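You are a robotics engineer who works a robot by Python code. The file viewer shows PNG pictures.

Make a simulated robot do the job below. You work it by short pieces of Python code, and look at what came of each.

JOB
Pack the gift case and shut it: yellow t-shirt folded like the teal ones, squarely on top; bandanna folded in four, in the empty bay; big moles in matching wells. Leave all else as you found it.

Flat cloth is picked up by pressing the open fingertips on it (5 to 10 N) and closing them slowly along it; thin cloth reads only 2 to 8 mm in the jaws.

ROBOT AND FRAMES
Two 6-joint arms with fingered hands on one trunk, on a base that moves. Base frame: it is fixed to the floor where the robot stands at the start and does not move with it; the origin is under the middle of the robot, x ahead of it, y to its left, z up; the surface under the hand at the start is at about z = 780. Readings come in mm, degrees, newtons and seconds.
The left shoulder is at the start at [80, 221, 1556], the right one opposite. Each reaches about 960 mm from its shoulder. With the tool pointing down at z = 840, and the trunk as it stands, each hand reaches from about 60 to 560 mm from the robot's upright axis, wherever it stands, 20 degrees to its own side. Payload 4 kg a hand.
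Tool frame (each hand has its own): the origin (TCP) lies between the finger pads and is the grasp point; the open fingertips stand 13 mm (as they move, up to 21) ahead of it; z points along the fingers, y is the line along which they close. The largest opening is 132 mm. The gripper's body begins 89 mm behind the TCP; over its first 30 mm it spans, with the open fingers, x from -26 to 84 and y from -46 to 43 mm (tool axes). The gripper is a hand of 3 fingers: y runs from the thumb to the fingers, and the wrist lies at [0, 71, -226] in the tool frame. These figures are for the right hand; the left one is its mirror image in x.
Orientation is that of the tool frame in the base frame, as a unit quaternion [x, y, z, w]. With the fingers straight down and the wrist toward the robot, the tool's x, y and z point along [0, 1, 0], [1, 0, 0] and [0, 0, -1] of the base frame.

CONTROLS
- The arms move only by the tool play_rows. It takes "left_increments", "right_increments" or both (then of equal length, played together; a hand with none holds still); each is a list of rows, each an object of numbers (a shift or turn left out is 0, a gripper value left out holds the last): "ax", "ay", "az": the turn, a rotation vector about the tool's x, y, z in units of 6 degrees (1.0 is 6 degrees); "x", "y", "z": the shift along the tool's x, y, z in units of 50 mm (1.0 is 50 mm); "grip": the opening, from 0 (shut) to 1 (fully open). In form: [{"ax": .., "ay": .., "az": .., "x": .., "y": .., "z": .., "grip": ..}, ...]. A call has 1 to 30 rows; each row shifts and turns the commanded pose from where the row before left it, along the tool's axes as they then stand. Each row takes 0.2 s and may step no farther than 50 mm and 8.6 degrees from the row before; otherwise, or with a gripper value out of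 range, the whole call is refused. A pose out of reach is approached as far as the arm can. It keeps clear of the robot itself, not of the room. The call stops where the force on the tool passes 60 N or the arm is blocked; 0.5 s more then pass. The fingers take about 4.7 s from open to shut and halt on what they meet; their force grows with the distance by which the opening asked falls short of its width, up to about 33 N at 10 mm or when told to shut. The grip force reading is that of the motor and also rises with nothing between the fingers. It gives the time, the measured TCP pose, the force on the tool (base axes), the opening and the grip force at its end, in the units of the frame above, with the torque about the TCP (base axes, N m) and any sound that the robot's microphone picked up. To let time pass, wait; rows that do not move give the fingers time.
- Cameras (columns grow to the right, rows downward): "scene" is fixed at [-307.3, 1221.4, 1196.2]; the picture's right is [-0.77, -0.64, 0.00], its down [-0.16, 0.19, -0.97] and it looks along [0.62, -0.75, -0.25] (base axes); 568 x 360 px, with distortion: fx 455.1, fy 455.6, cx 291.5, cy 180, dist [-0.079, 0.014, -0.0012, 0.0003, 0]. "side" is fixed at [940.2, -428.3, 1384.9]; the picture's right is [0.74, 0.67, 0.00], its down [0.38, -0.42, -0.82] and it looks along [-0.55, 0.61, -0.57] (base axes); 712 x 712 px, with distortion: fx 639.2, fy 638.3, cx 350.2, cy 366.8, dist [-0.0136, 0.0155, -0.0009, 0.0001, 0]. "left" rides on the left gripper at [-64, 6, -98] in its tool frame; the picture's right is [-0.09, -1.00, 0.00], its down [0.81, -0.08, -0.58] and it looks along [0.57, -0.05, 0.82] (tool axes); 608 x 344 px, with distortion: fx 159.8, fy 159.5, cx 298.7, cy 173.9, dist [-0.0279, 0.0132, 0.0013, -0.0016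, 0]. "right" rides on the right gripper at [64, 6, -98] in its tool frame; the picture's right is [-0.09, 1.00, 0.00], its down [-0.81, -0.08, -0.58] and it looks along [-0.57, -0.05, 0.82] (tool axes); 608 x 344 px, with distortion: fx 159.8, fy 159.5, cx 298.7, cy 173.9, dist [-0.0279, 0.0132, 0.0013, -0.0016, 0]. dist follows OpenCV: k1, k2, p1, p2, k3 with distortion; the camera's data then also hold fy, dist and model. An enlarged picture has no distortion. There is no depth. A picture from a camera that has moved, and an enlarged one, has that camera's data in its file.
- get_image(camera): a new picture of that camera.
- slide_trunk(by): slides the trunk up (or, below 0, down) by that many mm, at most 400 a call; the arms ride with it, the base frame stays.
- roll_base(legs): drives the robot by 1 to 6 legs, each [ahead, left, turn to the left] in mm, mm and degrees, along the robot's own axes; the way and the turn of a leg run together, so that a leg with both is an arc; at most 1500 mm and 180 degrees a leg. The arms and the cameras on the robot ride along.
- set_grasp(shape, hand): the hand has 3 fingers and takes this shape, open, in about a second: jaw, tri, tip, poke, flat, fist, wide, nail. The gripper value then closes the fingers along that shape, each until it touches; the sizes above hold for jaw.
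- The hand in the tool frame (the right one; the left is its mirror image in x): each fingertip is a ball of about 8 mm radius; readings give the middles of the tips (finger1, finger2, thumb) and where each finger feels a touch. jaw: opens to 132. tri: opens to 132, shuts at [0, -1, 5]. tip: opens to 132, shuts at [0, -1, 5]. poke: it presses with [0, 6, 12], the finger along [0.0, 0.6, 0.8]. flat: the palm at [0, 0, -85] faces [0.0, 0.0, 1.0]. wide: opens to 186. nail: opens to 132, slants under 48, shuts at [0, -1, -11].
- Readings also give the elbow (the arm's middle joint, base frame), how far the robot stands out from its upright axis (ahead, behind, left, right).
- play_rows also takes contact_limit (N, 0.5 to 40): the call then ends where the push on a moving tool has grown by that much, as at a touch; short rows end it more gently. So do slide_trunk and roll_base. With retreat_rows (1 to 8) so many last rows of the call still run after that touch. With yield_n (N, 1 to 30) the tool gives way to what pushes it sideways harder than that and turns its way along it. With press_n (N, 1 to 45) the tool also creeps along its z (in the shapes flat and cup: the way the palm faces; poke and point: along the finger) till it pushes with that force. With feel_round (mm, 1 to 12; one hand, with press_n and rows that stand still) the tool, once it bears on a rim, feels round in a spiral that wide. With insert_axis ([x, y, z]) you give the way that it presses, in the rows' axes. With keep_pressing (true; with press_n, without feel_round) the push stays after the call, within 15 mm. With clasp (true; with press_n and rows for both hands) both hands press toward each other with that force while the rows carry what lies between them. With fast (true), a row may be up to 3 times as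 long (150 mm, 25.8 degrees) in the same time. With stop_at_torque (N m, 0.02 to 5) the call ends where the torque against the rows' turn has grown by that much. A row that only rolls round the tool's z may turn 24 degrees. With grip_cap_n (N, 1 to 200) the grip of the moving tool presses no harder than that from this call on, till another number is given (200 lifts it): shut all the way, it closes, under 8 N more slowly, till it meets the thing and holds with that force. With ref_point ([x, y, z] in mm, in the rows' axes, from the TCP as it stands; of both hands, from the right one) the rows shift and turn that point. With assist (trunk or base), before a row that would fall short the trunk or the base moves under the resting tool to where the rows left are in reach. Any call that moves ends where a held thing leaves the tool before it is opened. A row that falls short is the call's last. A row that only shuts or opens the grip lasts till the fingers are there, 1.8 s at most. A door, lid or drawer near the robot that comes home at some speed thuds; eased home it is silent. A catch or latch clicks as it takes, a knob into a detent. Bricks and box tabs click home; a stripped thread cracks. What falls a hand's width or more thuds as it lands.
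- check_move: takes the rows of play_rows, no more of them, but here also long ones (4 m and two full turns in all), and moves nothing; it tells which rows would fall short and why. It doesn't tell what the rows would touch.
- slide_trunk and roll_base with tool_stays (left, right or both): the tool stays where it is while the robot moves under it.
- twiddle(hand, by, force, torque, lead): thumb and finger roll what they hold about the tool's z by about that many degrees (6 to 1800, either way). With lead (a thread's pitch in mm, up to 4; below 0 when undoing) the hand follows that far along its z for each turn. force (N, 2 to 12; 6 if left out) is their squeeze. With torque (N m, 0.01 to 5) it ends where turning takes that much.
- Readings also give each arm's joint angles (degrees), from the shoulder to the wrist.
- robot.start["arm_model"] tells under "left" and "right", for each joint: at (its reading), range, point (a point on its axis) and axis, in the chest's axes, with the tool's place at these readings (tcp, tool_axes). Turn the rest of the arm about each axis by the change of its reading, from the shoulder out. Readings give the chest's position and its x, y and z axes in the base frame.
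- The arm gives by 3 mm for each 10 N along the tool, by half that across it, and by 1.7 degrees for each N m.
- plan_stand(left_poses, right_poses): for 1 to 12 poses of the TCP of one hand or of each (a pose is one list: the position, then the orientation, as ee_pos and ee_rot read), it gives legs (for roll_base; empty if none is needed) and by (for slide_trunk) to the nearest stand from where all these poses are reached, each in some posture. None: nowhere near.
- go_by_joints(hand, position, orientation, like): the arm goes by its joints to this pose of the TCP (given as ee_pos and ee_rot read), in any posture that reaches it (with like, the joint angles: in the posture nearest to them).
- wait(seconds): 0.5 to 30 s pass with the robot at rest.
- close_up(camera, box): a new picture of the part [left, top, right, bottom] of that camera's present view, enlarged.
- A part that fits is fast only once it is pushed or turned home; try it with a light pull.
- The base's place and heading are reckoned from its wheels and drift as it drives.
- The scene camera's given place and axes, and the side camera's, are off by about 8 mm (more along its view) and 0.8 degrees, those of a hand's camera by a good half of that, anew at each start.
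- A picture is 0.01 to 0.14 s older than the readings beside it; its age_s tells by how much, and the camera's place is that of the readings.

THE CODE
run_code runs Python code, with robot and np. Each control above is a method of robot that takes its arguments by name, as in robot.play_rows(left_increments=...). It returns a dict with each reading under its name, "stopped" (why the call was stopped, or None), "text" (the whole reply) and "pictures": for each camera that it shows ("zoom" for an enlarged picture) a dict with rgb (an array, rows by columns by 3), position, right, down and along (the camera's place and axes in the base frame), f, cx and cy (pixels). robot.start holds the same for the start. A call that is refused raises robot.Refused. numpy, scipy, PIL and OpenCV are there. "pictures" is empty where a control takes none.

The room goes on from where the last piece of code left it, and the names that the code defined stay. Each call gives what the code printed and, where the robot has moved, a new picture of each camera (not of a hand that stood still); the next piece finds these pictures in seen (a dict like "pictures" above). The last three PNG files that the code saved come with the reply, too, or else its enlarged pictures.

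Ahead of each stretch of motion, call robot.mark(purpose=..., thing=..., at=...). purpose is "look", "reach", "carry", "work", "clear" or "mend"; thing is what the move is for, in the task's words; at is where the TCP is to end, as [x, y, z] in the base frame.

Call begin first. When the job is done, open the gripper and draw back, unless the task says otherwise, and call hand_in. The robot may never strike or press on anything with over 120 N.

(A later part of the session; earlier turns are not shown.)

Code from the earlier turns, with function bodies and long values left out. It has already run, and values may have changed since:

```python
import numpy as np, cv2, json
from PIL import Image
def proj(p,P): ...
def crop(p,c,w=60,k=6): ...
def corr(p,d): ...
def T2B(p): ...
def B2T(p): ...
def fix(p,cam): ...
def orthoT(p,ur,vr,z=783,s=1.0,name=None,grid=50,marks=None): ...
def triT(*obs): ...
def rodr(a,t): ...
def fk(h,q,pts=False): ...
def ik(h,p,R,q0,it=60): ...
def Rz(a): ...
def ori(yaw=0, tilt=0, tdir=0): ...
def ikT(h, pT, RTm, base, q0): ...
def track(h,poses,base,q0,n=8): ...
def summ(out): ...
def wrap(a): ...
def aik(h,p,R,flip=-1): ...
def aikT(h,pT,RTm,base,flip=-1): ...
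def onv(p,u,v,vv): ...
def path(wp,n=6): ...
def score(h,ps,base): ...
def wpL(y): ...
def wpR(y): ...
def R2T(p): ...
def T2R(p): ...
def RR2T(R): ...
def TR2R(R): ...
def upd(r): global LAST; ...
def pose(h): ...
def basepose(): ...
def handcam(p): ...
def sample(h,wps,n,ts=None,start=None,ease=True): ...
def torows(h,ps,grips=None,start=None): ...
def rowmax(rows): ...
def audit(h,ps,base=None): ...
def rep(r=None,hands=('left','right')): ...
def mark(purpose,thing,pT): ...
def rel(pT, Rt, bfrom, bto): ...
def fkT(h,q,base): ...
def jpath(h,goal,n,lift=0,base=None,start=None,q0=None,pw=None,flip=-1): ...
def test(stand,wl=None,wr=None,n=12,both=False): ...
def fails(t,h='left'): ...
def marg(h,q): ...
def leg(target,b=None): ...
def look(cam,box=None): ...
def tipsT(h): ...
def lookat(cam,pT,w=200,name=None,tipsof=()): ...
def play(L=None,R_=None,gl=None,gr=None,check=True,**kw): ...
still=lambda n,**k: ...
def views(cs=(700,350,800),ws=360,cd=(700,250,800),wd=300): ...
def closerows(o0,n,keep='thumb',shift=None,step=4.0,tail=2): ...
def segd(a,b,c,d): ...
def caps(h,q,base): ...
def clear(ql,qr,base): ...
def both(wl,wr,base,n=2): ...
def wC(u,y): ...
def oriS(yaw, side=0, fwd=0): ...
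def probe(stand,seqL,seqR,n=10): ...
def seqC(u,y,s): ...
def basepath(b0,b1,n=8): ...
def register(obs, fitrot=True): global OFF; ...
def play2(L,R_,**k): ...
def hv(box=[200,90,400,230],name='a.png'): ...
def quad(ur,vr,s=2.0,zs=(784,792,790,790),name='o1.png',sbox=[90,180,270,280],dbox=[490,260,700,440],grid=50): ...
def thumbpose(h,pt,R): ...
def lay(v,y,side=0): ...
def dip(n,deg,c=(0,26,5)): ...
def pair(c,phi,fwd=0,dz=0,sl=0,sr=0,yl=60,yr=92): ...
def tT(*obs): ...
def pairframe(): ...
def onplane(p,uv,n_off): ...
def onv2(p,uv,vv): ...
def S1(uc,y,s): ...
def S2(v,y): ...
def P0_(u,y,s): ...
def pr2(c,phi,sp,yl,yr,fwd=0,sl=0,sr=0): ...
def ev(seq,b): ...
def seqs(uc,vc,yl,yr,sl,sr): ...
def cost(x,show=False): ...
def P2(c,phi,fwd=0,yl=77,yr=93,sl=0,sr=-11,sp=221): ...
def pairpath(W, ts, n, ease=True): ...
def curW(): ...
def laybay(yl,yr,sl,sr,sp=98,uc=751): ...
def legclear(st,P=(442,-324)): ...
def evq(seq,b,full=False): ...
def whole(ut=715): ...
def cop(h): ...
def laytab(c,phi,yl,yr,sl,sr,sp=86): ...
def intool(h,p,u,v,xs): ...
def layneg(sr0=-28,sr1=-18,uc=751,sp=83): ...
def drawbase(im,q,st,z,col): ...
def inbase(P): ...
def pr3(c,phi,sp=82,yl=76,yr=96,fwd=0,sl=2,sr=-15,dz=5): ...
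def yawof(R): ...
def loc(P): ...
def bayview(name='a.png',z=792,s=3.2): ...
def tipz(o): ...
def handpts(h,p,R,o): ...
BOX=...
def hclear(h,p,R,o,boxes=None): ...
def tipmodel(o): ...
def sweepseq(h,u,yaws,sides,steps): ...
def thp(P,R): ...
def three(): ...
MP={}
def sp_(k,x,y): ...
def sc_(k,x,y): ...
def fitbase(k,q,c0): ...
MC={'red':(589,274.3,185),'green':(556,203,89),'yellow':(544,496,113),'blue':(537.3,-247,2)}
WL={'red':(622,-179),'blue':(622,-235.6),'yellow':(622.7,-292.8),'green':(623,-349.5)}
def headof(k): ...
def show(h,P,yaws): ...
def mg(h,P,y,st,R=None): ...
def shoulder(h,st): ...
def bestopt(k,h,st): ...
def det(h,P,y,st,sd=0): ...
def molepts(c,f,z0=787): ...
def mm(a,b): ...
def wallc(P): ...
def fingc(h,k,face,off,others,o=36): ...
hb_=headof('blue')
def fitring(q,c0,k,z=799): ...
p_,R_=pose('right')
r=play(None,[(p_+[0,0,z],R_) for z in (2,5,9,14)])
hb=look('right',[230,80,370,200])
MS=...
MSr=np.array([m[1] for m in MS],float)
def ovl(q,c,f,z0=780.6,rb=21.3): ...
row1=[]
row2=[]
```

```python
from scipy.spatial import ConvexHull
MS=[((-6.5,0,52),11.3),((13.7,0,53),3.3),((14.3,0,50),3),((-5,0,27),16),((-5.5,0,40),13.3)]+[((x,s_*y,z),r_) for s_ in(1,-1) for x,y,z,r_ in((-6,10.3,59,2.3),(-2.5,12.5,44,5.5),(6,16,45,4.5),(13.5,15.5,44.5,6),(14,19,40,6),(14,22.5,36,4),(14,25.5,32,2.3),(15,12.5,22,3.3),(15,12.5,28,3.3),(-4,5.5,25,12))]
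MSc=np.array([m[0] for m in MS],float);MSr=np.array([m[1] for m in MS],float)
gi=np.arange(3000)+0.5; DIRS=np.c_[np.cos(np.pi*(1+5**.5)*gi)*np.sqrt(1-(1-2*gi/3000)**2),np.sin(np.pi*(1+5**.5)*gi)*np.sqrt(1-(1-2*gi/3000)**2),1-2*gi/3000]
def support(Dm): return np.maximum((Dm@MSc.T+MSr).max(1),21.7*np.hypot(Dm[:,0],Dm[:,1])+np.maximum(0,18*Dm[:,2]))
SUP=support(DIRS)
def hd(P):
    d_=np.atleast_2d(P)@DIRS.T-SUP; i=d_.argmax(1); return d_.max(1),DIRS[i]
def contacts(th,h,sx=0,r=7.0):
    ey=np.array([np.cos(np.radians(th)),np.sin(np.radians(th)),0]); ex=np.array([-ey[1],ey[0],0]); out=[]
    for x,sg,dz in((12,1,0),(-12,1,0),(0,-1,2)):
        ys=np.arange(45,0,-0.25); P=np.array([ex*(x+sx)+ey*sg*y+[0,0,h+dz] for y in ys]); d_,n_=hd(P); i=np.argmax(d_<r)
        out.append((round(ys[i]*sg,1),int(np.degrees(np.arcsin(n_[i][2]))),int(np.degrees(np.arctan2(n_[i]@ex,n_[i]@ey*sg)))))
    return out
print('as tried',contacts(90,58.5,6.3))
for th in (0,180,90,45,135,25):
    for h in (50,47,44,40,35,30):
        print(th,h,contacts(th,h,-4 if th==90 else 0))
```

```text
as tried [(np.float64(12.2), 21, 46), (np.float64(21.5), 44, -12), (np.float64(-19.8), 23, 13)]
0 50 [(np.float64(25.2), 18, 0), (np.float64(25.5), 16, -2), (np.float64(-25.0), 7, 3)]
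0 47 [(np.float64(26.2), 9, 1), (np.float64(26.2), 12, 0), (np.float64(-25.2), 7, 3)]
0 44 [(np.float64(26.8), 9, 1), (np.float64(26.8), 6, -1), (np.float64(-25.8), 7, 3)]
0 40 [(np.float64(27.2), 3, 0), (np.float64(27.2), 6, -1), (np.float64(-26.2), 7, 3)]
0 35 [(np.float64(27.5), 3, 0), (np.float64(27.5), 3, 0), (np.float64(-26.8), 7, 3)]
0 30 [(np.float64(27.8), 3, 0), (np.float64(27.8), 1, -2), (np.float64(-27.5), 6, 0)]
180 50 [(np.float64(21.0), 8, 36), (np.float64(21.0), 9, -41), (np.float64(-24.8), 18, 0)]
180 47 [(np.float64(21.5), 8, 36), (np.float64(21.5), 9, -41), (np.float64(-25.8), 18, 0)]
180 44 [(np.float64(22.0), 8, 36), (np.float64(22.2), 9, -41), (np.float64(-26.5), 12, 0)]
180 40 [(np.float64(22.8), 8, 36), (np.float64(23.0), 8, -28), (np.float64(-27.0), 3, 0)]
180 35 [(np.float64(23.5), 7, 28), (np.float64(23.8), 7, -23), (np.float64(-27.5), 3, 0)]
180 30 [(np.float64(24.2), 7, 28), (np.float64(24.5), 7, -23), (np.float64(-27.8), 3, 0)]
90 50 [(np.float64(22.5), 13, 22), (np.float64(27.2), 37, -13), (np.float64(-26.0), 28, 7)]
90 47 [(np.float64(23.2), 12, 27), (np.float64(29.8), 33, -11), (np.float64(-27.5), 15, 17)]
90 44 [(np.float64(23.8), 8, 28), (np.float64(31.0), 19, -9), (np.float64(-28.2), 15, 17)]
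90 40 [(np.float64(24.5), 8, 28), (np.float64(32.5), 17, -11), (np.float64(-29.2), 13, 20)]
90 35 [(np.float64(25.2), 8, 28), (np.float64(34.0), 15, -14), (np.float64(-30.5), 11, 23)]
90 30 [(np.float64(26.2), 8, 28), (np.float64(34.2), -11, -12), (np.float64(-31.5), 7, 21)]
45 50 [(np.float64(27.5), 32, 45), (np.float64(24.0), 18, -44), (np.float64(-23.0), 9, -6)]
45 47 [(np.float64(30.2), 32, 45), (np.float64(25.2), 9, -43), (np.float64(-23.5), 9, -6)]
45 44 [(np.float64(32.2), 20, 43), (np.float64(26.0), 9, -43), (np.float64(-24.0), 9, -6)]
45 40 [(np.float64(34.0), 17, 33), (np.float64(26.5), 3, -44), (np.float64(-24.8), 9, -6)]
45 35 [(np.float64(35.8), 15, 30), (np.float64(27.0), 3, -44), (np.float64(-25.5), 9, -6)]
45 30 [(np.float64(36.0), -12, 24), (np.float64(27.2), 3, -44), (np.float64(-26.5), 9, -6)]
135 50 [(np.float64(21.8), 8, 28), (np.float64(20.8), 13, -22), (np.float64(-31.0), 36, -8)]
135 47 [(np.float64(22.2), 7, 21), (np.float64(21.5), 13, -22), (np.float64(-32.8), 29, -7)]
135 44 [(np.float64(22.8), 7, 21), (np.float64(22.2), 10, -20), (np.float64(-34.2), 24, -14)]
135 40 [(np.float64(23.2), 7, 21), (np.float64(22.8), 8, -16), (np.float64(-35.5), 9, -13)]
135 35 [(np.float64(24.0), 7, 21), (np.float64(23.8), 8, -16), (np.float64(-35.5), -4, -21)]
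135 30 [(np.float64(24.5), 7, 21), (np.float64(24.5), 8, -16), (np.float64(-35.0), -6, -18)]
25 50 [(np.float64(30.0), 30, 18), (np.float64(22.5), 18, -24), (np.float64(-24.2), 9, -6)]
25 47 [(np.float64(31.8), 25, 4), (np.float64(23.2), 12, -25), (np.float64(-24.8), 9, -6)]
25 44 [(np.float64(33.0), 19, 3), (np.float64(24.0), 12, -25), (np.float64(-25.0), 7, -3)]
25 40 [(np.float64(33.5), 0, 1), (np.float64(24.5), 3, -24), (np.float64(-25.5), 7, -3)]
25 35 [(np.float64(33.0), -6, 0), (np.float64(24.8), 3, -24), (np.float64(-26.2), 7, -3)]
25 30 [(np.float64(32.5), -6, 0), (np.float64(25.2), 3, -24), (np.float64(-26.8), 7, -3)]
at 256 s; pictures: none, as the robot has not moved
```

```python
def fingerpts(th,h,extra):
    # finger spheres in the mole frame (closing along th), opened by extra on each side
    c=contacts(th,h); ey=np.array([np.cos(np.radians(th)),np.sin(np.radians(th)),0]); ex=np.array([-ey[1],ey[0],0]); P=[];Rr=[]
    half=(c[0][0]-c[2][0])/2+extra; mid=(c[0][0]+c[2][0])/2
    for x,sg in((12,1),(-12,1),(0,-1)):
        T=ex*x+ey*(mid+sg*half)+[0,0,h]; K=ex*x+ey*(mid+sg*(56+half*0.16))+[0,0,h+50]
        for s_ in np.linspace(0,1,7): P.append(T+(K-T)*s_); Rr.append(8+3.5*s_)
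        P.append(T+ey*sg*3+[0,0,-7]);Rr.append(4)
    return np.array(P),np.array(Rr)
FP={th:fingerpts(th,47,4) for th in (0,180)}
def boxd(P,r_,b_): b_=np.array(b_); return (np.linalg.norm(np.maximum(np.maximum(b_[:,0]-P,P-b_[:,1]),0),axis=1)-r_).min()
def placeclear(k,face,th,nb):
    P,r_=FP[th]; Pw=P@Rz(face).T+[*WL[k],787]; c=min(boxd(Pw,r_,BOX[b_]) for b_ in('front','rwall','divider','shirt'))
    for k2,f2 in nb: c=min(c,(hd((Pw-[*WL[k2],787])@Rz(f2))[0]-r_).min())
    return c
DH=DIRS[np.abs(DIRS[:,2])<0.8]
def hullgap(k,f,k2,f2):
    d_=np.array([*WL[k2],0])-[*WL[k],0]; return (DH@d_-support(DH@Rz(f))-support(-DH@Rz(f2))).max()
faces=list(range(-180,180,15))
for th in (0,180):
    for k in('blue','green','red'): print(th,k,'alone',[(f,int(placeclear(k,f,th,[]))) for f in faces if placeclear(k,f,th,[])>0 and wallc(molepts(WL[k],f))>1.5])
print('same facing, neighbour on -v / +v / both')
for th in (0,180):
    print(th,[(f,int(placeclear('blue',f,th,[('yellow',f)])),int(placeclear('blue',f,th,[('red',f)])),int(hullgap('blue',f,'red',f))) for f in faces])
```

```text
0 blue alone [(-90, 12), (-75, 16), (-60, 9), (-45, 3), (45, 3), (60, 9), (75, 16), (90, 12)]
0 green alone [(30, 0)]
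0 red alone [(-90, 12), (-75, 13), (-60, 9), (-45, 3), (45, 3), (60, 9), (75, 10), (90, 11)]
180 blue alone [(-135, 3), (-90, 12), (-75, 6), (-60, 1), (60, 1), (75, 6), (90, 12), (135, 3)]
180 green alone []
180 red alone [(-135, 3), (-90, 12), (-75, 6), (-60, 1), (60, 1), (75, 6), (90, 11), (135, 3)]
same facing, neighbour on -v / +v / both
0 [(-180, -4, -4, 0), (-165, -5, -5, 4), (-150, -5, -5, 5), (-135, -4, -4, 7), (-120, -2, 0, 10), (-105, -5, -2, 12), (-90, -1, -3, 13), (-75, -5, -2, 12), (-60, -3, 0, 10), (-45, 3, 3, 7), (-30, 0, 0, 5), (-15, -3, -3, 4), (0, -4, -4, 0), (15, -3, -3, 4), (30, 0, 0, 5), (45, 3, 3, 7), (60, 0, -3, 10), (75, -2, -6, 12), (90, -2, -1, 13), (105, -2, -6, 12), (120, 0, -3, 10), (135, -4, -4, 7), (150, -5, -5, 5), (165, -5, -5, 4)]
180 [(-180, -4, -4, 0), (-165, -3, -3, 4), (-150, -1, -1, 5), (-135, 3, -2, 7), (-120, 7, -3, 10), (-105, 0, -1, 12), (-90, -5, 0, 13), (-75, -1, -1, 12), (-60, 1, -3, 10), (-45, -1, -2, 7), (-30, -3, -3, 5), (-15, -2, -2, 4), (0, 0, 0, 0), (15, -2, -2, 4), (30, -3, -3, 5), (45, -1, -1, 7), (60, -3, 1, 10), (75, -1, -1, 12), (90, 1, -5, 13), (105, 0, -1, 12), (120, -2, 6, 10), (135, -2, 3, 7), (150, -1, -1, 5), (165, -3, -3, 4)]
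at 256 s; pictures: none, as the robot has not moved
```

```python
BOX['rwall']=((581,851),(-385,-377.5),(780,831)); BOX['front']=((581,588.5),(-385,81),(780,831))
MC['blue']=(537,-247.5,-8)
FP={th:fingerpts(th,48,3) for th in (0,180)}
for th in FP: FP[th][0][:,2]+=2   # release about 2 mm over the floor
faces=list(range(-180,180,15))
WC={(k,f):wallc(molepts(WL[k],f))+1 for k in WL for f in faces}
PC0={(k,f,th):placeclear(k,f,th,[]) for k in WL for f in faces for th in FP}
# neighbour tables (side=+1: neighbour on +v)
PCN={(sd,f,th,f2):min(20,(hd((FP[th][0]@Rz(f).T-[0,sd*56.8,0])@Rz(f2))[0]-FP[th][1]).min()) for sd in(1,-1) for f in faces for th in FP for f2 in faces}
HG={(f,f2):hullgap('blue',f,'red',f2) for f in faces for f2 in faces}   # f2 on +v side
def kin(k,st,pickst=None):
    out={}
    for h in('left','right'):
        for th in(0,180):
            py=MC[k][2]+th
            for sd in (0,-12,12):
                ms=[]
                for y in (py-360,py):
                    if -70<y<230: ms.append((min(mg(h,(*MC[k][:2],z),y,pickst or st,oriS(y,sd))[0] for z in(833,890)),y))
                if not ms or max(ms)[0]<4: continue
                m1,y1=max(ms)
                for f in faces:
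                    if PC0[k,f,th]<0 or WC[k,f]<1: continue
                    wy=(f+th+70)%360-70
                    if wy>230: continue
                    m2=min(mg(h,(*WL[k],z),wy,st,oriS(wy,sd))[0] for z in(840,890)); m=min(m1,m2)-abs(sd)*0.3
                    if m>2 and m>out.get((f,th),(-99,))[0]: out[f,th]=(round(m),h[0],sd,y1,wy)
    return out
B=basepose()
KB=kin('blue',B); print('blue here',KB)
KS={}
for st in [(200,40,-15,1520),(200,40,-15,1460),(160,20,-15,1460),(160,0,-20,1500),(230,80,-10,1460)]:
    KS[st]={k:kin(k,st) for k in WL}
    print(st,{k:sorted(v.keys()) for k,v in KS[st].items()})
```

```text
blue here {(30, 0): (10, 'l', -12, -8, 30), (45, 0): (9, 'l', -12, -8, 45), (60, 0): (7, 'l', -12, -8, 60), (75, 0): (7, 'l', 0, -8, 75), (90, 0): (7, 'l', 0, -8, 90), (105, 0): (3, 'l', 0, -8, 105), (-105, 180): (4, 'r', 12, 172, 75), (-90, 180): (5, 'r', 12, 172, 90), (-75, 180): (5, 'r', 12, 172, 105), (-60, 180): (5, 'r', 12, 172, 120), (-45, 180): (5, 'r', 12, 172, 135), (120, 180): (4, 'r', 12, 172, -60)}
(200, 40, -15, 1520) {'red': [(60, 0), (75, 0), (90, 0), (105, 0), (120, 0)], 'blue': [(30, 0), (45, 0), (60, 0), (75, 0), (90, 0), (105, 0)], 'yellow': [(-135, 180), (-120, 180), (-105, 180), (-90, 180), (-75, 180), (45, 0), (60, 0), (75, 0), (90, 0)], 'green': []}
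(200, 40, -15, 1460) {'red': [(75, 0), (90, 0), (105, 0), (120, 0)], 'blue': [], 'yellow': [(-150, 180), (-135, 180), (-120, 180), (-105, 180), (-90, 180), (-75, 180)], 'green': []}
(160, 20, -15, 1460) {'red': [(75, 0), (90, 0), (105, 0), (120, 0)], 'blue': [], 'yellow': [(-150, 180), (-135, 180), (-120, 180), (-105, 180), (-90, 180), (-75, 180)], 'green': []}
(160, 0, -20, 1500) {'red': [], 'blue': [(-105, 180), (-90, 180), (-75, 180), (-60, 180), (-45, 180), (30, 0), (45, 0), (60, 0), (75, 0), (90, 0), (105, 0), (120, 180)], 'yellow': [(-150, 180), (-135, 180), (-120, 180), (-105, 180), (-90, 180), (-75, 180)], 'green': []}
(230, 80, -10, 1460) {'red': [(75, 0), (90, 0), (105, 0), (120, 0)], 'blue': [(30, 0), (45, 0), (60, 0), (75, 0), (90, 0)], 'yellow': [(-135, 180), (-120, 180), (-105, 180), (-90, 180), (-75, 180)], 'green': []}
at 256 s; pictures: none, as the robot has not moved
```

```python
for th in(0,180): print(th,[(f,int(round(PC0['green',f,th])),int(round(WC['green',f]))) for f in faces if PC0['green',f,th]>-5 and WC['green',f]>-1])
for st in [(200,40,-15,1520),(230,80,-10,1460),(260,120,0,1460),(150,0,-15,1480),(260,100,-10,1480),(300,100,-10,1500)]:
    print(st,[(h[0],sd,[int(mg(h,(*MC['green'][:2],833),y,st,oriS(y,sd))[0]) for y in(89,-91)],[int(min(mg(h,(*WL['green'],z),y,st,oriS(y,sd))[0] for z in(840,890))) for y in (30,45,60,90,135)]) for h in('left','right') for sd in(0,-12,12)])
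```

```text
0 [(-180, -2, 1), (-120, -4, 1), (-105, -4, 3), (-90, -4, 6), (-75, -4, 4), (-60, -4, 1), (0, -1, 1), (15, 0, 5), (30, 3, 10), (45, 2, 9), (60, -3, 8), (75, -4, 8), (90, -4, 6), (105, -4, 3), (120, -3, 3), (135, -1, 4), (150, -3, 6), (165, -4, 5)]
180 [(-180, -1, 1), (-120, -3, 1), (-105, -4, 3), (-90, -4, 6), (-75, -4, 4), (-60, -3, 1), (0, 3, 1), (15, 1, 5), (30, 0, 10), (45, -4, 9), (60, -4, 8), (75, -4, 8), (90, -4, 6), (105, -4, 3), (120, -4, 3), (135, -4, 4), (150, 0, 6), (165, 0, 5)]
(200, 40, -15, 1520) [('l', 0, [2, 4], [-99, -99, -99, -99, -99]), ('l', -12, [-4, 11], [-99, -99, -99, -99, -99]), ('l', 12, [9, -1], [-99, -99, -99, -99, -99]), ('r', 0, [-99, 35], [0, 6, 14, 28, 21]), ('r', -12, [-99, 23], [3, 11, 21, 21, 18]), ('r', 12, [-99, 34], [-2, 3, 9, 24, 25])]
(230, 80, -10, 1460) [('l', 0, [-2, 2], [-99, -99, -99, -99, -99]), ('l', -12, [-9, -2], [-99, -99, -99, -99, -99]), ('l', 12, [5, 0], [-99, -99, -99, -99, -99]), ('r', 0, [-2, 27], [-6, 1, 10, 22, 12]), ('r', -12, [0, 32], [-1, 8, 18, 16, 6]), ('r', 12, [-3, 22], [-10, -3, 3, 20, 16])]
(260, 120, 0, 1460) [('l', 0, [0, -2], [-99, -99, -99, -99, -99]), ('l', -12, [-6, -7], [-99, -99, -99, -99, -99]), ('l', 12, [7, 1], [-99, -99, -99, -99, -99]), ('r', 0, [-9, 14], [-1, 7, 16, 16, -2]), ('r', -12, [-7, 19], [5, 15, 14, 10, -12]), ('r', 12, [-11, 9], [-6, 0, 9, 22, 3])]
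(150, 0, -15, 1480) [('l', 0, [9, 8], [-99, -99, -99, 3, -33]), ('l', -12, [3, 11], [-99, 0, 11, 17, -50]), ('l', 12, [8, 1], [-99, -99, -99, -99, -20]), ('r', 0, [-99, 26], [-5, 0, 7, 24, 27]), ('r', -12, [-99, 8], [-3, 4, 13, 27, 23]), ('r', 12, [-99, 36], [-7, -2, 3, 18, 32])]
(260, 100, -10, 1480) [('l', 0, [-5, 1], [-99, -99, -99, -99, -99]), ('l', -12, [-12, -3], [-99, -99, -99, -99, -99]), ('l', 12, [1, 0], [-99, -99, -99, -99, -99]), ('r', 0, [-2, 21], [-1, 6, 15, 19, 7]), ('r', -12, [0, 27], [3, 13, 18, 13, -1]), ('r', 12, [-4, 17], [-6, 0, 8, 25, 13])]
(300, 100, -10, 1500) [('l', 0, [-10, 0], [-99, -99, -99, -99, -99]), ('l', -12, [-17, -1], [-99, -99, -99, -99, -99]), ('l', 12, [-3, -3], [-99, -99, -99, -99, -99]), ('r', 0, [-2, 18], [1, 9, 18, 14, 3]), ('r', -12, [0, 23], [7, 15, 12, 8, -9]), ('r', 12, [-3, 14], [-3, 3, 11, 20, 11])]
at 256 s; pictures: none, as the robot has not moved
```

```python
def fingerpts2(fw=7,hf=48,extra=3,up=2):
    P=[];Rr=[];R=oriS(0,0,fw); half=25.7+extra
    for x,sg in((12,1),(-12,1),(0,-1)):
        T=np.array([x,sg*half,0]);K=np.array([x,sg*(56+half*0.16),-50])
        for s_ in np.linspace(0,1,7): P.append(T+(K-T)*s_); Rr.append(8+3.5*s_)
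        P.append(T+[0,sg*3,7]);Rr.append(4)
    return np.array(P)@R.T+[0.5,0,hf+up+25.7*np.sin(np.radians(fw))],np.array(Rr)
FP={0:fingerpts2()}
PC0={(k,f):placeclear(k,f,0,[]) for k in WL for f in faces}
PCN={(sd,f,f2):min(20,(hd((FP[0][0]@Rz(f).T-[0,sd*56.8,0])@Rz(f2))[0]-FP[0][1]).min()) for sd in(1,-1) for f in faces for f2 in faces}
for k in('green','blue'): print(k,[(f,int(round(PC0[k,f])),int(round(WC[k,f]))) for f in range(0,180,15)])
print('same facing',[(f,int(round(PCN[-1,f,f])),int(round(PCN[1,f,f])),int(HG[f,f])) for f in range(0,180,15)])
def kin0(k,st,fs=range(15,150,15)):
    out={}
    for h in('left','right'):
        py=MC[k][2]
        for sd in (0,-10,10):
            m1=min(mg(h,(*MC[k][:2],z),py,st,oriS(py,sd,7))[0] for z in(836,895))
            if m1<4: continue
            for f in fs:
                if PC0[k,f]<0 or WC[k,f]<1.5: continue
                m2=min(mg(h,(*WL[k],z),f,st,oriS(f,sd,7))[0] for z in(843,895)); m=min(m1,m2)-abs(sd)*0.2
                if m>3 and m>out.get(f,(-99,))[0]: out[f]=(round(m),h[0],sd)
    return out
print('blue here',kin0('blue',B))
res=[]
for u in (110,150,190,230):
  for v in (-20,20,60):
    for hd_ in (0,-10,-20,-30):
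      for ch in (1400,1460,1520):
        st=(u,v,hd_,ch)
        if legclear(st)<35: continue
        g_=kin0('green',st)
        if not g_: continue
        o={'green':g_,**{k:kin0(k,st) for k in('yellow','red','blue')}}
        res.append((min(max([x[0] for x in o[k].values()] or [-9]) for k in('green','yellow','red')),st,o))
res.sort(key=lambda x:-x[0])
for x in res[:8]: print(x)
```

```text
green [(0, 3, 1), (15, 3, 5), (30, 5, 10), (45, 4, 9), (60, 2, 8), (75, 2, 8), (90, 2, 6), (105, 2, 3), (120, 2, 3), (135, 0, 4), (150, -2, 6), (165, -3, 5)]
blue [(0, 2, 12), (15, 3, 12), (30, 4, 13), (45, 9, 13), (60, 15, 14), (75, 21, 10), (90, 14, 5), (105, 7, 2), (120, 2, 2), (135, -1, 3), (150, -3, 5), (165, -4, 9)]
same facing [(0, 17, 17, 0), (15, 20, 12, 4), (30, 20, 9, 5), (45, 13, 4, 7), (60, 4, -3, 10), (75, 1, -6, 12), (90, 2, -1, 13), (105, 1, -6, 12), (120, 4, -3, 10), (135, 13, 4, 7), (150, 20, 9, 5), (165, 20, 12, 4)]
blue here {15: (6, 'l', -10), 30: (6, 'l', -10), 45: (6, 'l', -10), 60: (6, 'l', -10), 75: (6, 'l', -10), 90: (5, 'l', -10)}
(3, (110, -20, -20, 1520), {'green': {105: (8, 'l', -10), 120: (3, 'l', 0), 75: (5, 'l', -10), 90: (8, 'l', -10)}, 'yellow': {60: (3, 'l', -10), 75: (3, 'l', -10), 90: (3, 'l', -10), 105: (3, 'l', -10)}, 'red': {30: (5, 'l', 0), 45: (5, 'l', 0), 60: (5, 'l', 10), 75: (5, 'l', 10), 90: (5, 'l', 10), 105: (5, 'l', 10), 120: (5, 'l', 10)}, 'blue': {}})
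(-9, (110, -20, 0, 1400), {'green': {75: (3, 'l', -10), 90: (3, 'l', -10), 105: (3, 'l', -10)}, 'yellow': {}, 'red': {105: (12, 'r', -10), 120: (21, 'r', -10)}, 'blue': {}})
(-9, (110, -20, -10, 1460), {'green': {75: (6, 'l', -10), 90: (6, 'l', -10), 105: (6, 'l', -10)}, 'yellow': {}, 'red': {30: (7, 'l', 0), 45: (7, 'l', 0), 60: (8, 'l', 10), 75: (8, 'l', 10), 90: (8, 'l', 10), 105: (8, 'l', 10), 120: (8, 'l', 10)}, 'blue': {}})
(-9, (110, 20, -10, 1400), {'green': {75: (5, 'l', -10), 90: (5, 'l', -10), 105: (5, 'l', -10)}, 'yellow': {}, 'red': {90: (6, 'r', -10), 105: (17, 'r', -10), 120: (25, 'r', -10)}, 'blue': {}})
(-9, (110, 20, -20, 1460), {'green': {60: (3, 'l', -10), 75: (6, 'l', -10), 90: (6, 'l', -10), 105: (6, 'l', -10)}, 'yellow': {}, 'red': {}, 'blue': {}})
(-9, (110, 20, -30, 1520), {'green': {90: (6, 'l', 0), 105: (6, 'l', 0), 75: (4, 'l', -10)}, 'yellow': {}, 'red': {}, 'blue': {}})
(-9, (110, 60, -20, 1400), {'green': {60: (4, 'l', -10), 75: (4, 'l', -10), 90: (4, 'l', -10), 105: (4, 'l', -10)}, 'yellow': {}, 'red': {90: (11, 'r', -10), 105: (22, 'r', -10), 120: (30, 'r', -10)}, 'blue': {}})
(-9, (110, 60, -30, 1460), {'green': {75: (4, 'l', 0), 90: (4, 'l', 0), 105: (4, 'l', 0)}, 'yellow': {}, 'red': {}, 'blue': {}})
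at 256 s; pictures: none, as the robot has not moved
```

```python
def kin1(k,st,fs=(30,40),hands=('left','right')):
    best=(-99,)
    for h in hands:
        py=MC[k][2]
        for sd in (0,-12,12):
            m1=min(mg(h,(*MC[k][:2],z),py,st,oriS(py,sd,7))[0] for z in(836,890))-abs(sd)*0.15
            if m1<=best[0]: continue
            for f in fs:
                m2=min(mg(h,(*WL[k],z),f,st,oriS(f,sd,7))[0] for z in(843,890))-abs(sd)*0.15
                if min(m1,m2)>best[0]: best=(round(min(m1,m2),1),h[0],sd,f,int(m1),int(m2))
    return best
res=[]
for u in (80,120,160,200):
  for v in (-80,-50,-20):
    for hd_ in (0,-8,-16,-24):
      for ch in (1380,1430,1480,1520):
        st=(u,v,hd_,ch)
        if legclear(st)<35: continue
        g_=kin1('green',st)
        if g_[0]<0: continue
        o={'green':g_,**{k:kin1(k,st) for k in('yellow','red','blue')}}
        res.append((min(o[k][0] for k in('green','yellow','red')),st,o))
res.sort(key=lambda x:-x[0])
for x in res[:10]: print(x)
```

```text
(np.float64(3.2), (120, -50, -24, 1520), {'green': (np.float64(3.5), 'l', -12, 40, 3, 4), 'yellow': (np.float64(3.2), 'l', -12, 30, 3, 15), 'red': (np.float64(7.1), 'l', 12, 40, 7, 8), 'blue': (np.float64(-2.4), 'l', 0, 30, -2, 14)})
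(np.float64(1.7), (80, -50, -24, 1480), {'green': (np.float64(1.7), 'l', -12, 40, 1, 6), 'yellow': (np.float64(1.7), 'l', -12, 30, 1, 16), 'red': (np.float64(8.9), 'l', 0, 40, 9, 8), 'blue': (np.float64(-7.9), 'l', 0, 30, -7, 9)})
(np.float64(1.4), (160, -80, -16, 1520), {'green': (np.float64(1.4), 'l', -12, 30, 1, 3), 'yellow': (np.float64(2.0), 'l', -12, 40, 2, 27), 'red': (np.float64(6.4), 'l', 12, 40, 6, 7), 'blue': (np.float64(-3.4), 'l', -12, 30, -3, 15)})
(np.float64(1.0), (160, -50, -16, 1520), {'green': (np.float64(1.0), 'l', -12, 40, 5, 1), 'yellow': (np.float64(1.3), 'l', -12, 40, 1, 21), 'red': (np.float64(3.3), 'l', 12, 30, 3, 6), 'blue': (np.float64(-0.4), 'l', 0, 30, 0, 15)})
(np.float64(0.3), (120, -80, -24, 1520), {'green': (np.float64(0.3), 'l', -12, 40, 0, 15), 'yellow': (np.float64(4.3), 'l', -12, 40, 4, 25), 'red': (np.float64(7.7), 'l', 0, 40, 7, 10), 'blue': (np.float64(-5.5), 'l', -12, 40, -5, 19)})
(np.float64(-0.0), (120, -50, -16, 1480), {'green': (np.float64(3.2), 'l', -12, 40, 3, 4), 'yellow': (np.float64(-0.0), 'l', -12, 30, 0, 15), 'red': (np.float64(6.1), 'l', 0, 40, 6, 10), 'blue': (np.float64(-6.0), 'l', 0, 30, -6, 11)})
(np.float64(-0.5), (160, -50, -24, 1520), {'green': (np.float64(0.4), 'l', -12, 40, 0, 19), 'yellow': (np.float64(-0.5), 'l', -12, 30, 0, 22), 'red': (np.float64(2.9), 'l', 12, 30, 2, 3), 'blue': (np.float64(-2.2), 'l', -12, 30, -2, 16)})
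(np.float64(-1.1), (160, -80, -8, 1480), {'green': (np.float64(0.8), 'l', -12, 30, 0, 3), 'yellow': (np.float64(-1.1), 'l', -12, 40, -1, 24), 'red': (np.float64(5.4), 'l', 0, 40, 5, 9), 'blue': (np.float64(-7.6), 'l', -12, 30, -7, 11)})
(np.float64(-1.1), (160, -20, -24, 1520), {'green': (np.float64(1.5), 'l', -12, 40, 1, 8), 'yellow': (np.float64(-1.1), 'l', -12, 40, -1, 26), 'red': (np.float64(-0.4), 'l', 12, 30, 0, 6), 'blue': (np.float64(0.6), 'l', -12, 30, 0, 19)})
(np.float64(-1.2), (160, -50, -8, 1480), {'green': (np.float64(1.4), 'l', -12, 40, 4, 1), 'yellow': (np.float64(-1.2), 'l', -12, 40, -1, 22), 'red': (np.float64(4.4), 'l', 12, 40, 4, 7), 'blue': (np.float64(-4.3), 'l', 0, 30, -4, 13)})
at 256 s; pictures: none, as the robot has not moved
```

```python
def mg2(h,P,y,st,sd=0,fw=0):
    q=aikT(h,P,oriS(y,sd,fw),st); S=shoulder(h,st); rl=(y-np.degrees(np.arctan2(P[1]-S[1],P[0]-S[0]))+180)%360-180
    if q is None: return -99,rl
    q=q.copy(); sg=(1 if h=='left' else -1)*np.sign(rl)
    if abs(rl)>110 and q[6]*sg<-60: q[6]+=360*sg
    return marg(h,q),rl
def kin2(k,st,fs=(20,30,40),pst=None):
    allb=[]
    for h in('left','right'):
      for th,fw in((0,7),(180,-7)):
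        py=MC[k][2]+th; best=(-99,)
        for sd in (0,-12,12):
            a_=[mg2(h,(*MC[k][:2],z),py,pst or st,sd,fw) for z in(836,890)]; m1=min(x[0] for x in a_)-abs(sd)*0.2
            if m1<=max(best[0],0): continue
            for f in fs:
                b_=[mg2(h,(*WL[k],z),f+th,st,sd,fw) for z in(843,890)]; m2=min(x[0] for x in b_)-abs(sd)*0.2
                if a_[0][1]*b_[0][1]<0: m2=min(m2,mg2(h,((MC[k][0]+WL[k][0])/2,(MC[k][1]+WL[k][1])/2,890),0,st,sd,fw)[0])
                if min(m1,m2)>best[0]: best=(int(min(m1,m2)),h[0],th,sd,f,int(a_[0][1]),int(b_[0][1]))
        if best[0]>0: allb.append(best)
    return sorted(allb,reverse=True)
print('blue here',kin2('blue',B))
res=[]
for u in (150,200,250,300):
  for v in (-30,30,90,150):
    for hd_ in (5,-10,-25):
      for ch in (1440,1520):
        st=(u,v,hd_,ch)
        if legclear(st)<35: continue
        o={k:kin2(k,st) for k in('green','yellow','red','blue')}
        res.append((min((o[k] or [(-9,)])[0][0] for k in('green','yellow','red')),st,o))
res.sort(key=lambda x:-x[0])
for x in res[:10]: print(x)
```

```text
blue here [(19, 'l', 180, 0, 20, -106, -92), (6, 'l', 0, -12, 40, 73, 107)]
(6, (250, 30, -25, 1440), {'green': [(25, 'r', 180, 0, 30, -142, -129)], 'yellow': [(11, 'l', 180, 0, 30, -133, -82)], 'red': [(6, 'r', 180, 12, 40, -48, -143)], 'blue': [(21, 'l', 180, 12, 20, -113, -95)]})
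(5, (200, 30, -10, 1440), {'green': [(24, 'r', 180, 0, 40, -143, -118)], 'yellow': [(11, 'l', 180, 0, 20, -116, -100)], 'red': [(5, 'r', 180, 12, 40, -48, -143)], 'blue': [(29, 'l', 180, 12, 20, -122, -103)]})
(4, (200, -30, 5, 1440), {'green': [(17, 'r', 180, -12, 30, -151, -131), (1, 'l', 180, 12, 30, -92, -93)], 'yellow': [(16, 'l', 180, 12, 40, -113, -86)], 'red': [(4, 'r', 180, 12, 40, -55, -151), (2, 'l', 0, 12, 40, 171, 86)], 'blue': [(33, 'l', 180, 12, 20, -129, -109)]})
(3, (150, -30, -10, 1520), {'green': [(13, 'r', 180, 12, 40, -142, -128)], 'yellow': [(16, 'l', 180, 12, 20, -116, -107)], 'red': [(3, 'l', 0, 0, 40, 167, 84)], 'blue': [(30, 'l', 180, 12, 30, -130, -100)]})
(3, (200, 150, 5, 1520), {'green': [(20, 'r', 180, -12, 30, -137, -108)], 'yellow': [(3, 'r', 180, 12, 40, -133, -104)], 'red': [(3, 'r', 180, 12, 40, -44, -120)], 'blue': [(8, 'r', 180, -12, 40, -150, -111)]})
(3, (250, 30, -10, 1440), {'green': [(19, 'r', 180, -12, 20, -147, -136)], 'yellow': [(10, 'l', 180, 0, 40, -123, -75)], 'red': [(3, 'r', 180, 12, 40, -52, -143)], 'blue': [(25, 'l', 180, 12, 20, -117, -98)]})
(2, (150, -30, 5, 1440), {'green': [(22, 'r', 180, -12, 20, -146, -144)], 'yellow': [(19, 'l', 180, 12, 20, -108, -110)], 'red': [(2, 'l', 0, 0, 40, 173, 82)], 'blue': [(35, 'l', 180, 12, 20, -134, -113)]})
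(2, (150, -30, -10, 1440), {'green': [(29, 'r', 180, 0, 40, -142, -128), (2, 'l', 0, -12, 40, 83, 95)], 'yellow': [(23, 'l', 180, 0, 20, -116, -107)], 'red': [(2, 'l', 0, 12, 40, 167, 84)], 'blue': [(29, 'l', 180, 12, 20, -130, -110)]})
(2, (200, -30, 5, 1520), {'green': [(18, 'r', 180, -12, 40, -151, -121)], 'yellow': [(3, 'l', 180, 12, 20, -113, -106)], 'red': [(2, 'l', 0, 0, 40, 171, 86)], 'blue': [(25, 'l', 180, 12, 20, -129, -109)]})
(2, (200, 90, -25, 1440), {'green': [(34, 'r', 180, 0, 20, -133, -135)], 'yellow': [(8, 'l', 180, 0, 20, -120, -95)], 'red': [(2, 'r', 180, 12, 40, -40, -135)], 'blue': [(26, 'l', 180, 12, 20, -116, -97), (2, 'r', 180, -12, 40, -171, -128), (1, 'l', 0, -12, 40, 63, 102)]})
at 256 s; pictures: none, as the robot has not moved
```

```python
def fingerpts3(th,hf,ht,extra=3,up=2):
    yf=contacts(th,hf)[0][0]; yt=-contacts(th,ht-2)[2][0]; P=[];Rr=[]
    for x,sg,y_,h_ in((12,1,yf,hf),(-12,1,yf,hf),(0,-1,yt,ht)):
        T=np.array([x,sg*(y_+extra),h_+up]);K=T+[0,sg*(33),49]
        for s_ in np.linspace(0,1,7): P.append(T+(K-T)*s_); Rr.append(8+3.5*s_)
        P.append(T+[0,sg*3,-7]);Rr.append(4)
    return np.array(P)@Rz(th).T,np.array(Rr)
def tables(up):
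    global FP
    FP={0:fingerpts3(0,45,48,up=up),180:fingerpts3(180,47,46,up=up)}
    P0_={(k,f,th):placeclear(k,f,th,[]) for k in WL for f in faces for th in FP}
    PN_={(sd,f,th,f2):min(20,(hd((FP[th][0]@Rz(f).T-[0,sd*56.8,0])@Rz(f2))[0]-FP[th][1]).min()) for sd in(1,-1) for f in faces for th in FP for f2 in faces}
    return P0_,PN_
TB={up:tables(up) for up in(2,6)}
def kin3(k,st,fs):
    out={}
    for h in('left','right'):
      for th,fw in((0,0),(180,-4)):
        py=MC[k][2]+th
        for sd in (0,-12,12):
            a_=[mg2(h,(*MC[k][:2],z),py,st,sd,fw) for z in(832,890)]; m1=min(x[0] for x in a_)-abs(sd)*0.2
            if m1<2: continue
            for f in fs:
                if TB[6][0][k,f,th]<0 or WC[k,f]<1.5: continue
                b_=[mg2(h,(*WL[k],z),f+th,st,sd,fw) for z in(839,890)]; m=min(m1,min(x[0] for x in b_)-abs(sd)*0.2)
                if a_[0][1]*b_[0][1]<0 or m<2: continue
                if m>out.get((f,th,h),(-99,))[0]: out[f,th,h]=(int(m),sd,int(a_[0][1]),int(b_[0][1]))
    return out
KB=kin3('blue',B,faces); print(KB)
STS=[(250,30,-25,1440),(200,30,-10,1440),(200,40,-15,1480),(200,40,-15,1520),(170,0,-12,1500),(230,20,-22,1490),(150,-30,-10,1480),(120,-50,-24,1520),(200,90,-20,1480)]
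KS={st:{k:kin3(k,st,faces) for k in('red','yellow','green')} for st in STS}
for up in(2,6):
  P0_,PN_=TB[up]; out=[]
  for st in STS:
    K=KS[st]
    for (fb,tb,hb2),vb in KB.items():
        cb=P0_['blue',fb,tb]
        if cb<0: continue
        R_opts=[(min(P0_['red',f,t],PN_[-1,f,t,fb],HG[fb,f]-2),v[0],(f,t,h[0],v)) for (f,t,h),v in K['red'].items()]
        YG=[(min(P0_['yellow',f,t],PN_[1,f,t,fb],HG[f,fb]-2,P0_['green',f2,t2],min(PN_[1,f2,t2,f],99),HG[f2,f]-2),min(v[0],v2[0]),((f,t,h[0],v),(f2,t2,h2[0],v2))) for (f,t,h),v in K['yellow'].items() for (f2,t2,h2),v2 in K['green'].items()]
        if not R_opts or not YG: continue
        sc=lambda x:min(x[0]*2.5,x[1]-2)
        r_=max(R_opts,key=sc); y_=max(YG,key=sc)
        out.append((round(min(sc(r_),sc(y_),cb*2.5,vb[0]),1),st,(fb,tb,hb2[0],vb),round(r_[0],1),r_[2],round(y_[0],1),y_[2]))
  out.sort(key=lambda x:-x[0]); print('up',up)
  for o in out[:5]: print(o)
  for o in [o for o in out if o[2][2]=='r'][:4]: print('   R',o)
```

```text
{(0, 0, 'left'): (8, -12, 73, 67), (15, 0, 'left'): (11, -12, 73, 82), (30, 0, 'left'): (11, -12, 73, 97), (-60, 180, 'left'): (8, -12, -106, -172), (-45, 180, 'left'): (16, -12, -106, -157), (-30, 180, 'left'): (16, -12, -106, -142), (-15, 180, 'left'): (18, 0, -106, -127), (0, 180, 'left'): (19, 0, -106, -112), (15, 180, 'left'): (19, 0, -106, -97), (30, 180, 'left'): (14, 0, -106, -82), (45, 180, 'left'): (9, 12, -106, -67), (60, 180, 'left'): (2, 12, -106, -52), (-105, 180, 'right'): (5, 12, 175, 76), (-90, 180, 'right'): (5, 12, 175, 91), (-75, 180, 'right'): (5, 12, 175, 106), (-60, 180, 'right'): (5, 12, 175, 121), (-45, 180, 'right'): (5, 12, 175, 136), (-30, 180, 'right'): (5, 12, 175, 151), (-15, 180, 'right'): (5, 12, 175, 166)}
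up 2
(np.float64(-1.7), (200, 30, -10, 1440), (0, 0, 'l', (8, -12, 73, 67)), np.float64(0.9), (60, 180, 'r', (4, 12, -48, -123)), np.float64(-0.7), ((30, 180, 'l', (6, 12, -116, -90)), (60, 180, 'r', (17, 12, -143, -98))))
(np.float64(-1.7), (200, 30, -10, 1440), (15, 0, 'l', (11, -12, 73, 82)), np.float64(0.9), (60, 180, 'r', (4, 12, -48, -123)), np.float64(-0.7), ((30, 180, 'l', (6, 12, -116, -90)), (60, 180, 'r', (17, 12, -143, -98))))
(np.float64(-1.7), (200, 30, -10, 1440), (30, 0, 'l', (11, -12, 73, 97)), np.float64(0.9), (60, 180, 'r', (4, 12, -48, -123)), np.float64(-0.7), ((-15, 180, 'l', (15, 0, -116, -135)), (60, 180, 'r', (17, 12, -143, -98))))
(np.float64(-1.7), (200, 30, -10, 1440), (-15, 180, 'l', (18, 0, -106, -127)), np.float64(0.9), (30, 180, 'r', (4, 12, -48, -153)), np.float64(-0.7), ((45, 180, 'l', (6, 12, -116, -75)), (60, 180, 'r', (17, 12, -143, -98))))
(np.float64(-1.7), (200, 30, -10, 1440), (0, 180, 'l', (19, 0, -106, -112)), np.float64(0.9), (60, 180, 'r', (4, 12, -48, -123)), np.float64(-0.7), ((30, 180, 'l', (6, 12, -116, -90)), (60, 180, 'r', (17, 12, -143, -98))))
   R (np.float64(-1.7), (200, 30, -10, 1440), (-90, 180, 'r', (5, 12, 175, 91)), np.float64(4.9), (45, 180, 'r', (4, 12, -48, -138)), np.float64(-0.7), ((30, 180, 'l', (6, 12, -116, -90)), (60, 180, 'r', (17, 12, -143, -98))))
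   R (np.float64(-1.7), (200, 30, -10, 1440), (-15, 180, 'r', (5, 12, 175, 166)), np.float64(0.9), (30, 180, 'r', (4, 12, -48, -153)), np.float64(-0.7), ((45, 180, 'l', (6, 12, -116, -75)), (60, 180, 'r', (17, 12, -143, -98))))
   R (np.float64(-1.7), (150, -30, -10, 1480), (-90, 180, 'r', (5, 12, 175, 91)), np.float64(0.9), (30, 0, 'l', (6, 0, 167, 74)), np.float64(-0.7), ((30, 180, 'l', (17, 12, -116, -97)), (60, 180, 'r', (21, 12, -142, -108))))
   R (np.float64(-1.7), (150, -30, -10, 1480), (-15, 180, 'r', (5, 12, 175, 166)), np.float64(0.9), (30, 0, 'l', (6, 0, 167, 74)), np.float64(-0.7), ((45, 180, 'l', (17, 12, -116, -82)), (60, 180, 'r', (21, 12, -142, -108))))
up 6
(np.float64(0.9), (200, 30, -10, 1440), (0, 0, 'l', (8, -12, 73, 67)), np.float64(1.9), (30, 180, 'r', (4, 12, -48, -153)), np.float64(0.3), ((30, 180, 'l', (6, 12, -116, -90)), (60, 180, 'r', (17, 12, -143, -98))))
(np.float64(0.9), (200, 30, -10, 1440), (15, 0, 'l', (11, -12, 73, 82)), np.float64(1.4), (60, 180, 'r', (4, 12, -48, -123)), np.float64(0.3), ((-15, 180, 'l', (15, 0, -116, -135)), (60, 180, 'r', (17, 12, -143, -98))))
(np.float64(0.9), (200, 30, -10, 1440), (30, 0, 'l', (11, -12, 73, 97)), np.float64(1.4), (60, 180, 'r', (4, 12, -48, -123)), np.float64(0.3), ((-15, 180, 'l', (15, 0, -116, -135)), (60, 180, 'r', (17, 12, -143, -98))))
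(np.float64(0.9), (200, 30, -10, 1440), (-15, 180, 'l', (18, 0, -106, -127)), np.float64(2.6), (30, 180, 'r', (4, 12, -48, -153)), np.float64(0.3), ((60, 180, 'l', (6, 12, -116, -60)), (60, 180, 'r', (17, 12, -143, -98))))
(np.float64(0.9), (200, 30, -10, 1440), (0, 180, 'l', (19, 0, -106, -112)), np.float64(1.9), (30, 180, 'r', (4, 12, -48, -153)), np.float64(0.3), ((30, 180, 'l', (6, 12, -116, -90)), (60, 180, 'r', (17, 12, -143, -98))))
   R (np.float64(0.9), (200, 30, -10, 1440), (-90, 180, 'r', (5, 12, 175, 91)), np.float64(1.1), (30, 180, 'r', (4, 12, -48, -153)), np.float64(0.3), ((-15, 180, 'l', (15, 0, -116, -135)), (60, 180, 'r', (17, 12, -143, -98))))
   R (np.float64(0.9), (200, 30, -10, 1440), (-15, 180, 'r', (5, 12, 175, 166)), np.float64(2.6), (30, 180, 'r', (4, 12, -48, -153)), np.float64(0.3), ((60, 180, 'l', (6, 12, -116, -60)), (60, 180, 'r', (17, 12, -143, -98))))
   R (np.float64(0.9), (150, -30, -10, 1480), (-90, 180, 'r', (5, 12, 175, 91)), np.float64(2.9), (30, 0, 'l', (6, 0, 167, 74)), np.float64(0.3), ((-15, 180, 'l', (24, 0, -116, -142)), (60, 180, 'r', (21, 12, -142, -108))))
   R (np.float64(0.9), (150, -30, -10, 1480), (-15, 180, 'r', (5, 12, 175, 166)), np.float64(2.9), (30, 0, 'l', (6, 0, 167, 74)), np.float64(0.3), ((60, 180, 'l', (9, 12, -116, -67)), (60, 180, 'r', (21, 12, -142, -108))))
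at 256 s; pictures: none, as the robot has not moved
```

```python
print(hb['rgb'].shape)
for o,pts in ((15.4,((793,394),(1025,529))),(23.4,((840,391),(1090,532))),(45,((963,381),(1195,548)))):
    print(o,[intool('right',hb,u/2,v/2,(20.5,))[0] for u,v in pts],'tip',intool('right',hb,{15.4:640,23.4:677,45:797}[o]/2,{15.4:402,23.4:403,45:388}[o]/2,(12,)))
for y in (164,168,172):
    print(y,[(sd,[int(mg2('right',(537,-247.5,z),y,B,sd,0)[0]) for z in(832,890)]) for sd in (0,6,12)])
```

```text
(346, 608, 3)
15.4 [[20.5, 21.5, -10.8], [20.5, 35.0, -37.7]] tip [[12.0, 5.6, 7.5]]
23.4 [[20.5, 26.3, -11.1], [20.5, 39.6, -38.7]] tip [[12.0, 10.2, 6.3]]
45 [[20.5, 38.8, -11.2], [20.5, 46.0, -41.7]] tip [[12.0, 25.4, 7.6]]
164 [(0, [9, 7]), (6, [10, 8]), (12, [11, 10])]
168 [(0, [7, 5]), (6, [9, 8]), (12, [11, 9])]
172 [(0, [0, -1]), (6, [8, 4]), (12, [10, 8])]
at 256 s; pictures: none, as the robot has not moved
```

```python
def gpose(k,th,z,sd=0,fw=0,dyaw=0,along=0.75):
    u,v,f=MC[k]; a_=np.radians(f+dyaw); R=oriS(f+th+dyaw,sd,fw)
    # the middle between the tips (5 mm ahead of the TCP) goes on the mole's axis
    return np.array([u+along*np.cos(a_),v+along*np.sin(a_),z-5])-R@np.array([0,0,5.]),R
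g=gpose('blue',180,831.5,6,-3,-4); pre=(g[0]+[0,0,28],g[1]); print(np.round(g[0],1))
Rr_=sample('right',[((533,-247.3,865),oriS(120,2,-1)),pre],11,ts=[0.36,1]); print(rowmax(torows('right',Rr_)))
mark('mend','big mole (blue), grip anew',g[0])
r=play(None,Rr_,gr=40)
qb=lookat('side',(537,-247,830),140,'b.png',('right',)); qa=lookat('scene',(537,-247,830),190,'a.png',('right',)); hb=look('right',[230,80,370,200]);Image.fromarray(ovl(hb,MC['blue'][:2],MC['blue'][2])).resize((1216,688),Image.LANCZOS).save('c.png')
```

```text
[ 538.1 -247.2  831.5]
(np.float64(2.6), np.float64(8.2))
t 259.2 stopped None {}
right T [ 537.9 -247.4  859.3] y [-0.98  0.22  0.05] z [-0.07 -0.09 -0.99] F [0.0, 1.1, -0.8] open 38.8 gf 0.0 tips [[11.6, 28.0, 5.2], [-11.9, 28.2, 5.4], [0.0, -29.0, 3.8]] {}
["right joints allow a turn about the tool's z of: [110.0, 0.0]"]
at 259 s; pictures: scene, right, side, b.png, a.png, c.png
```

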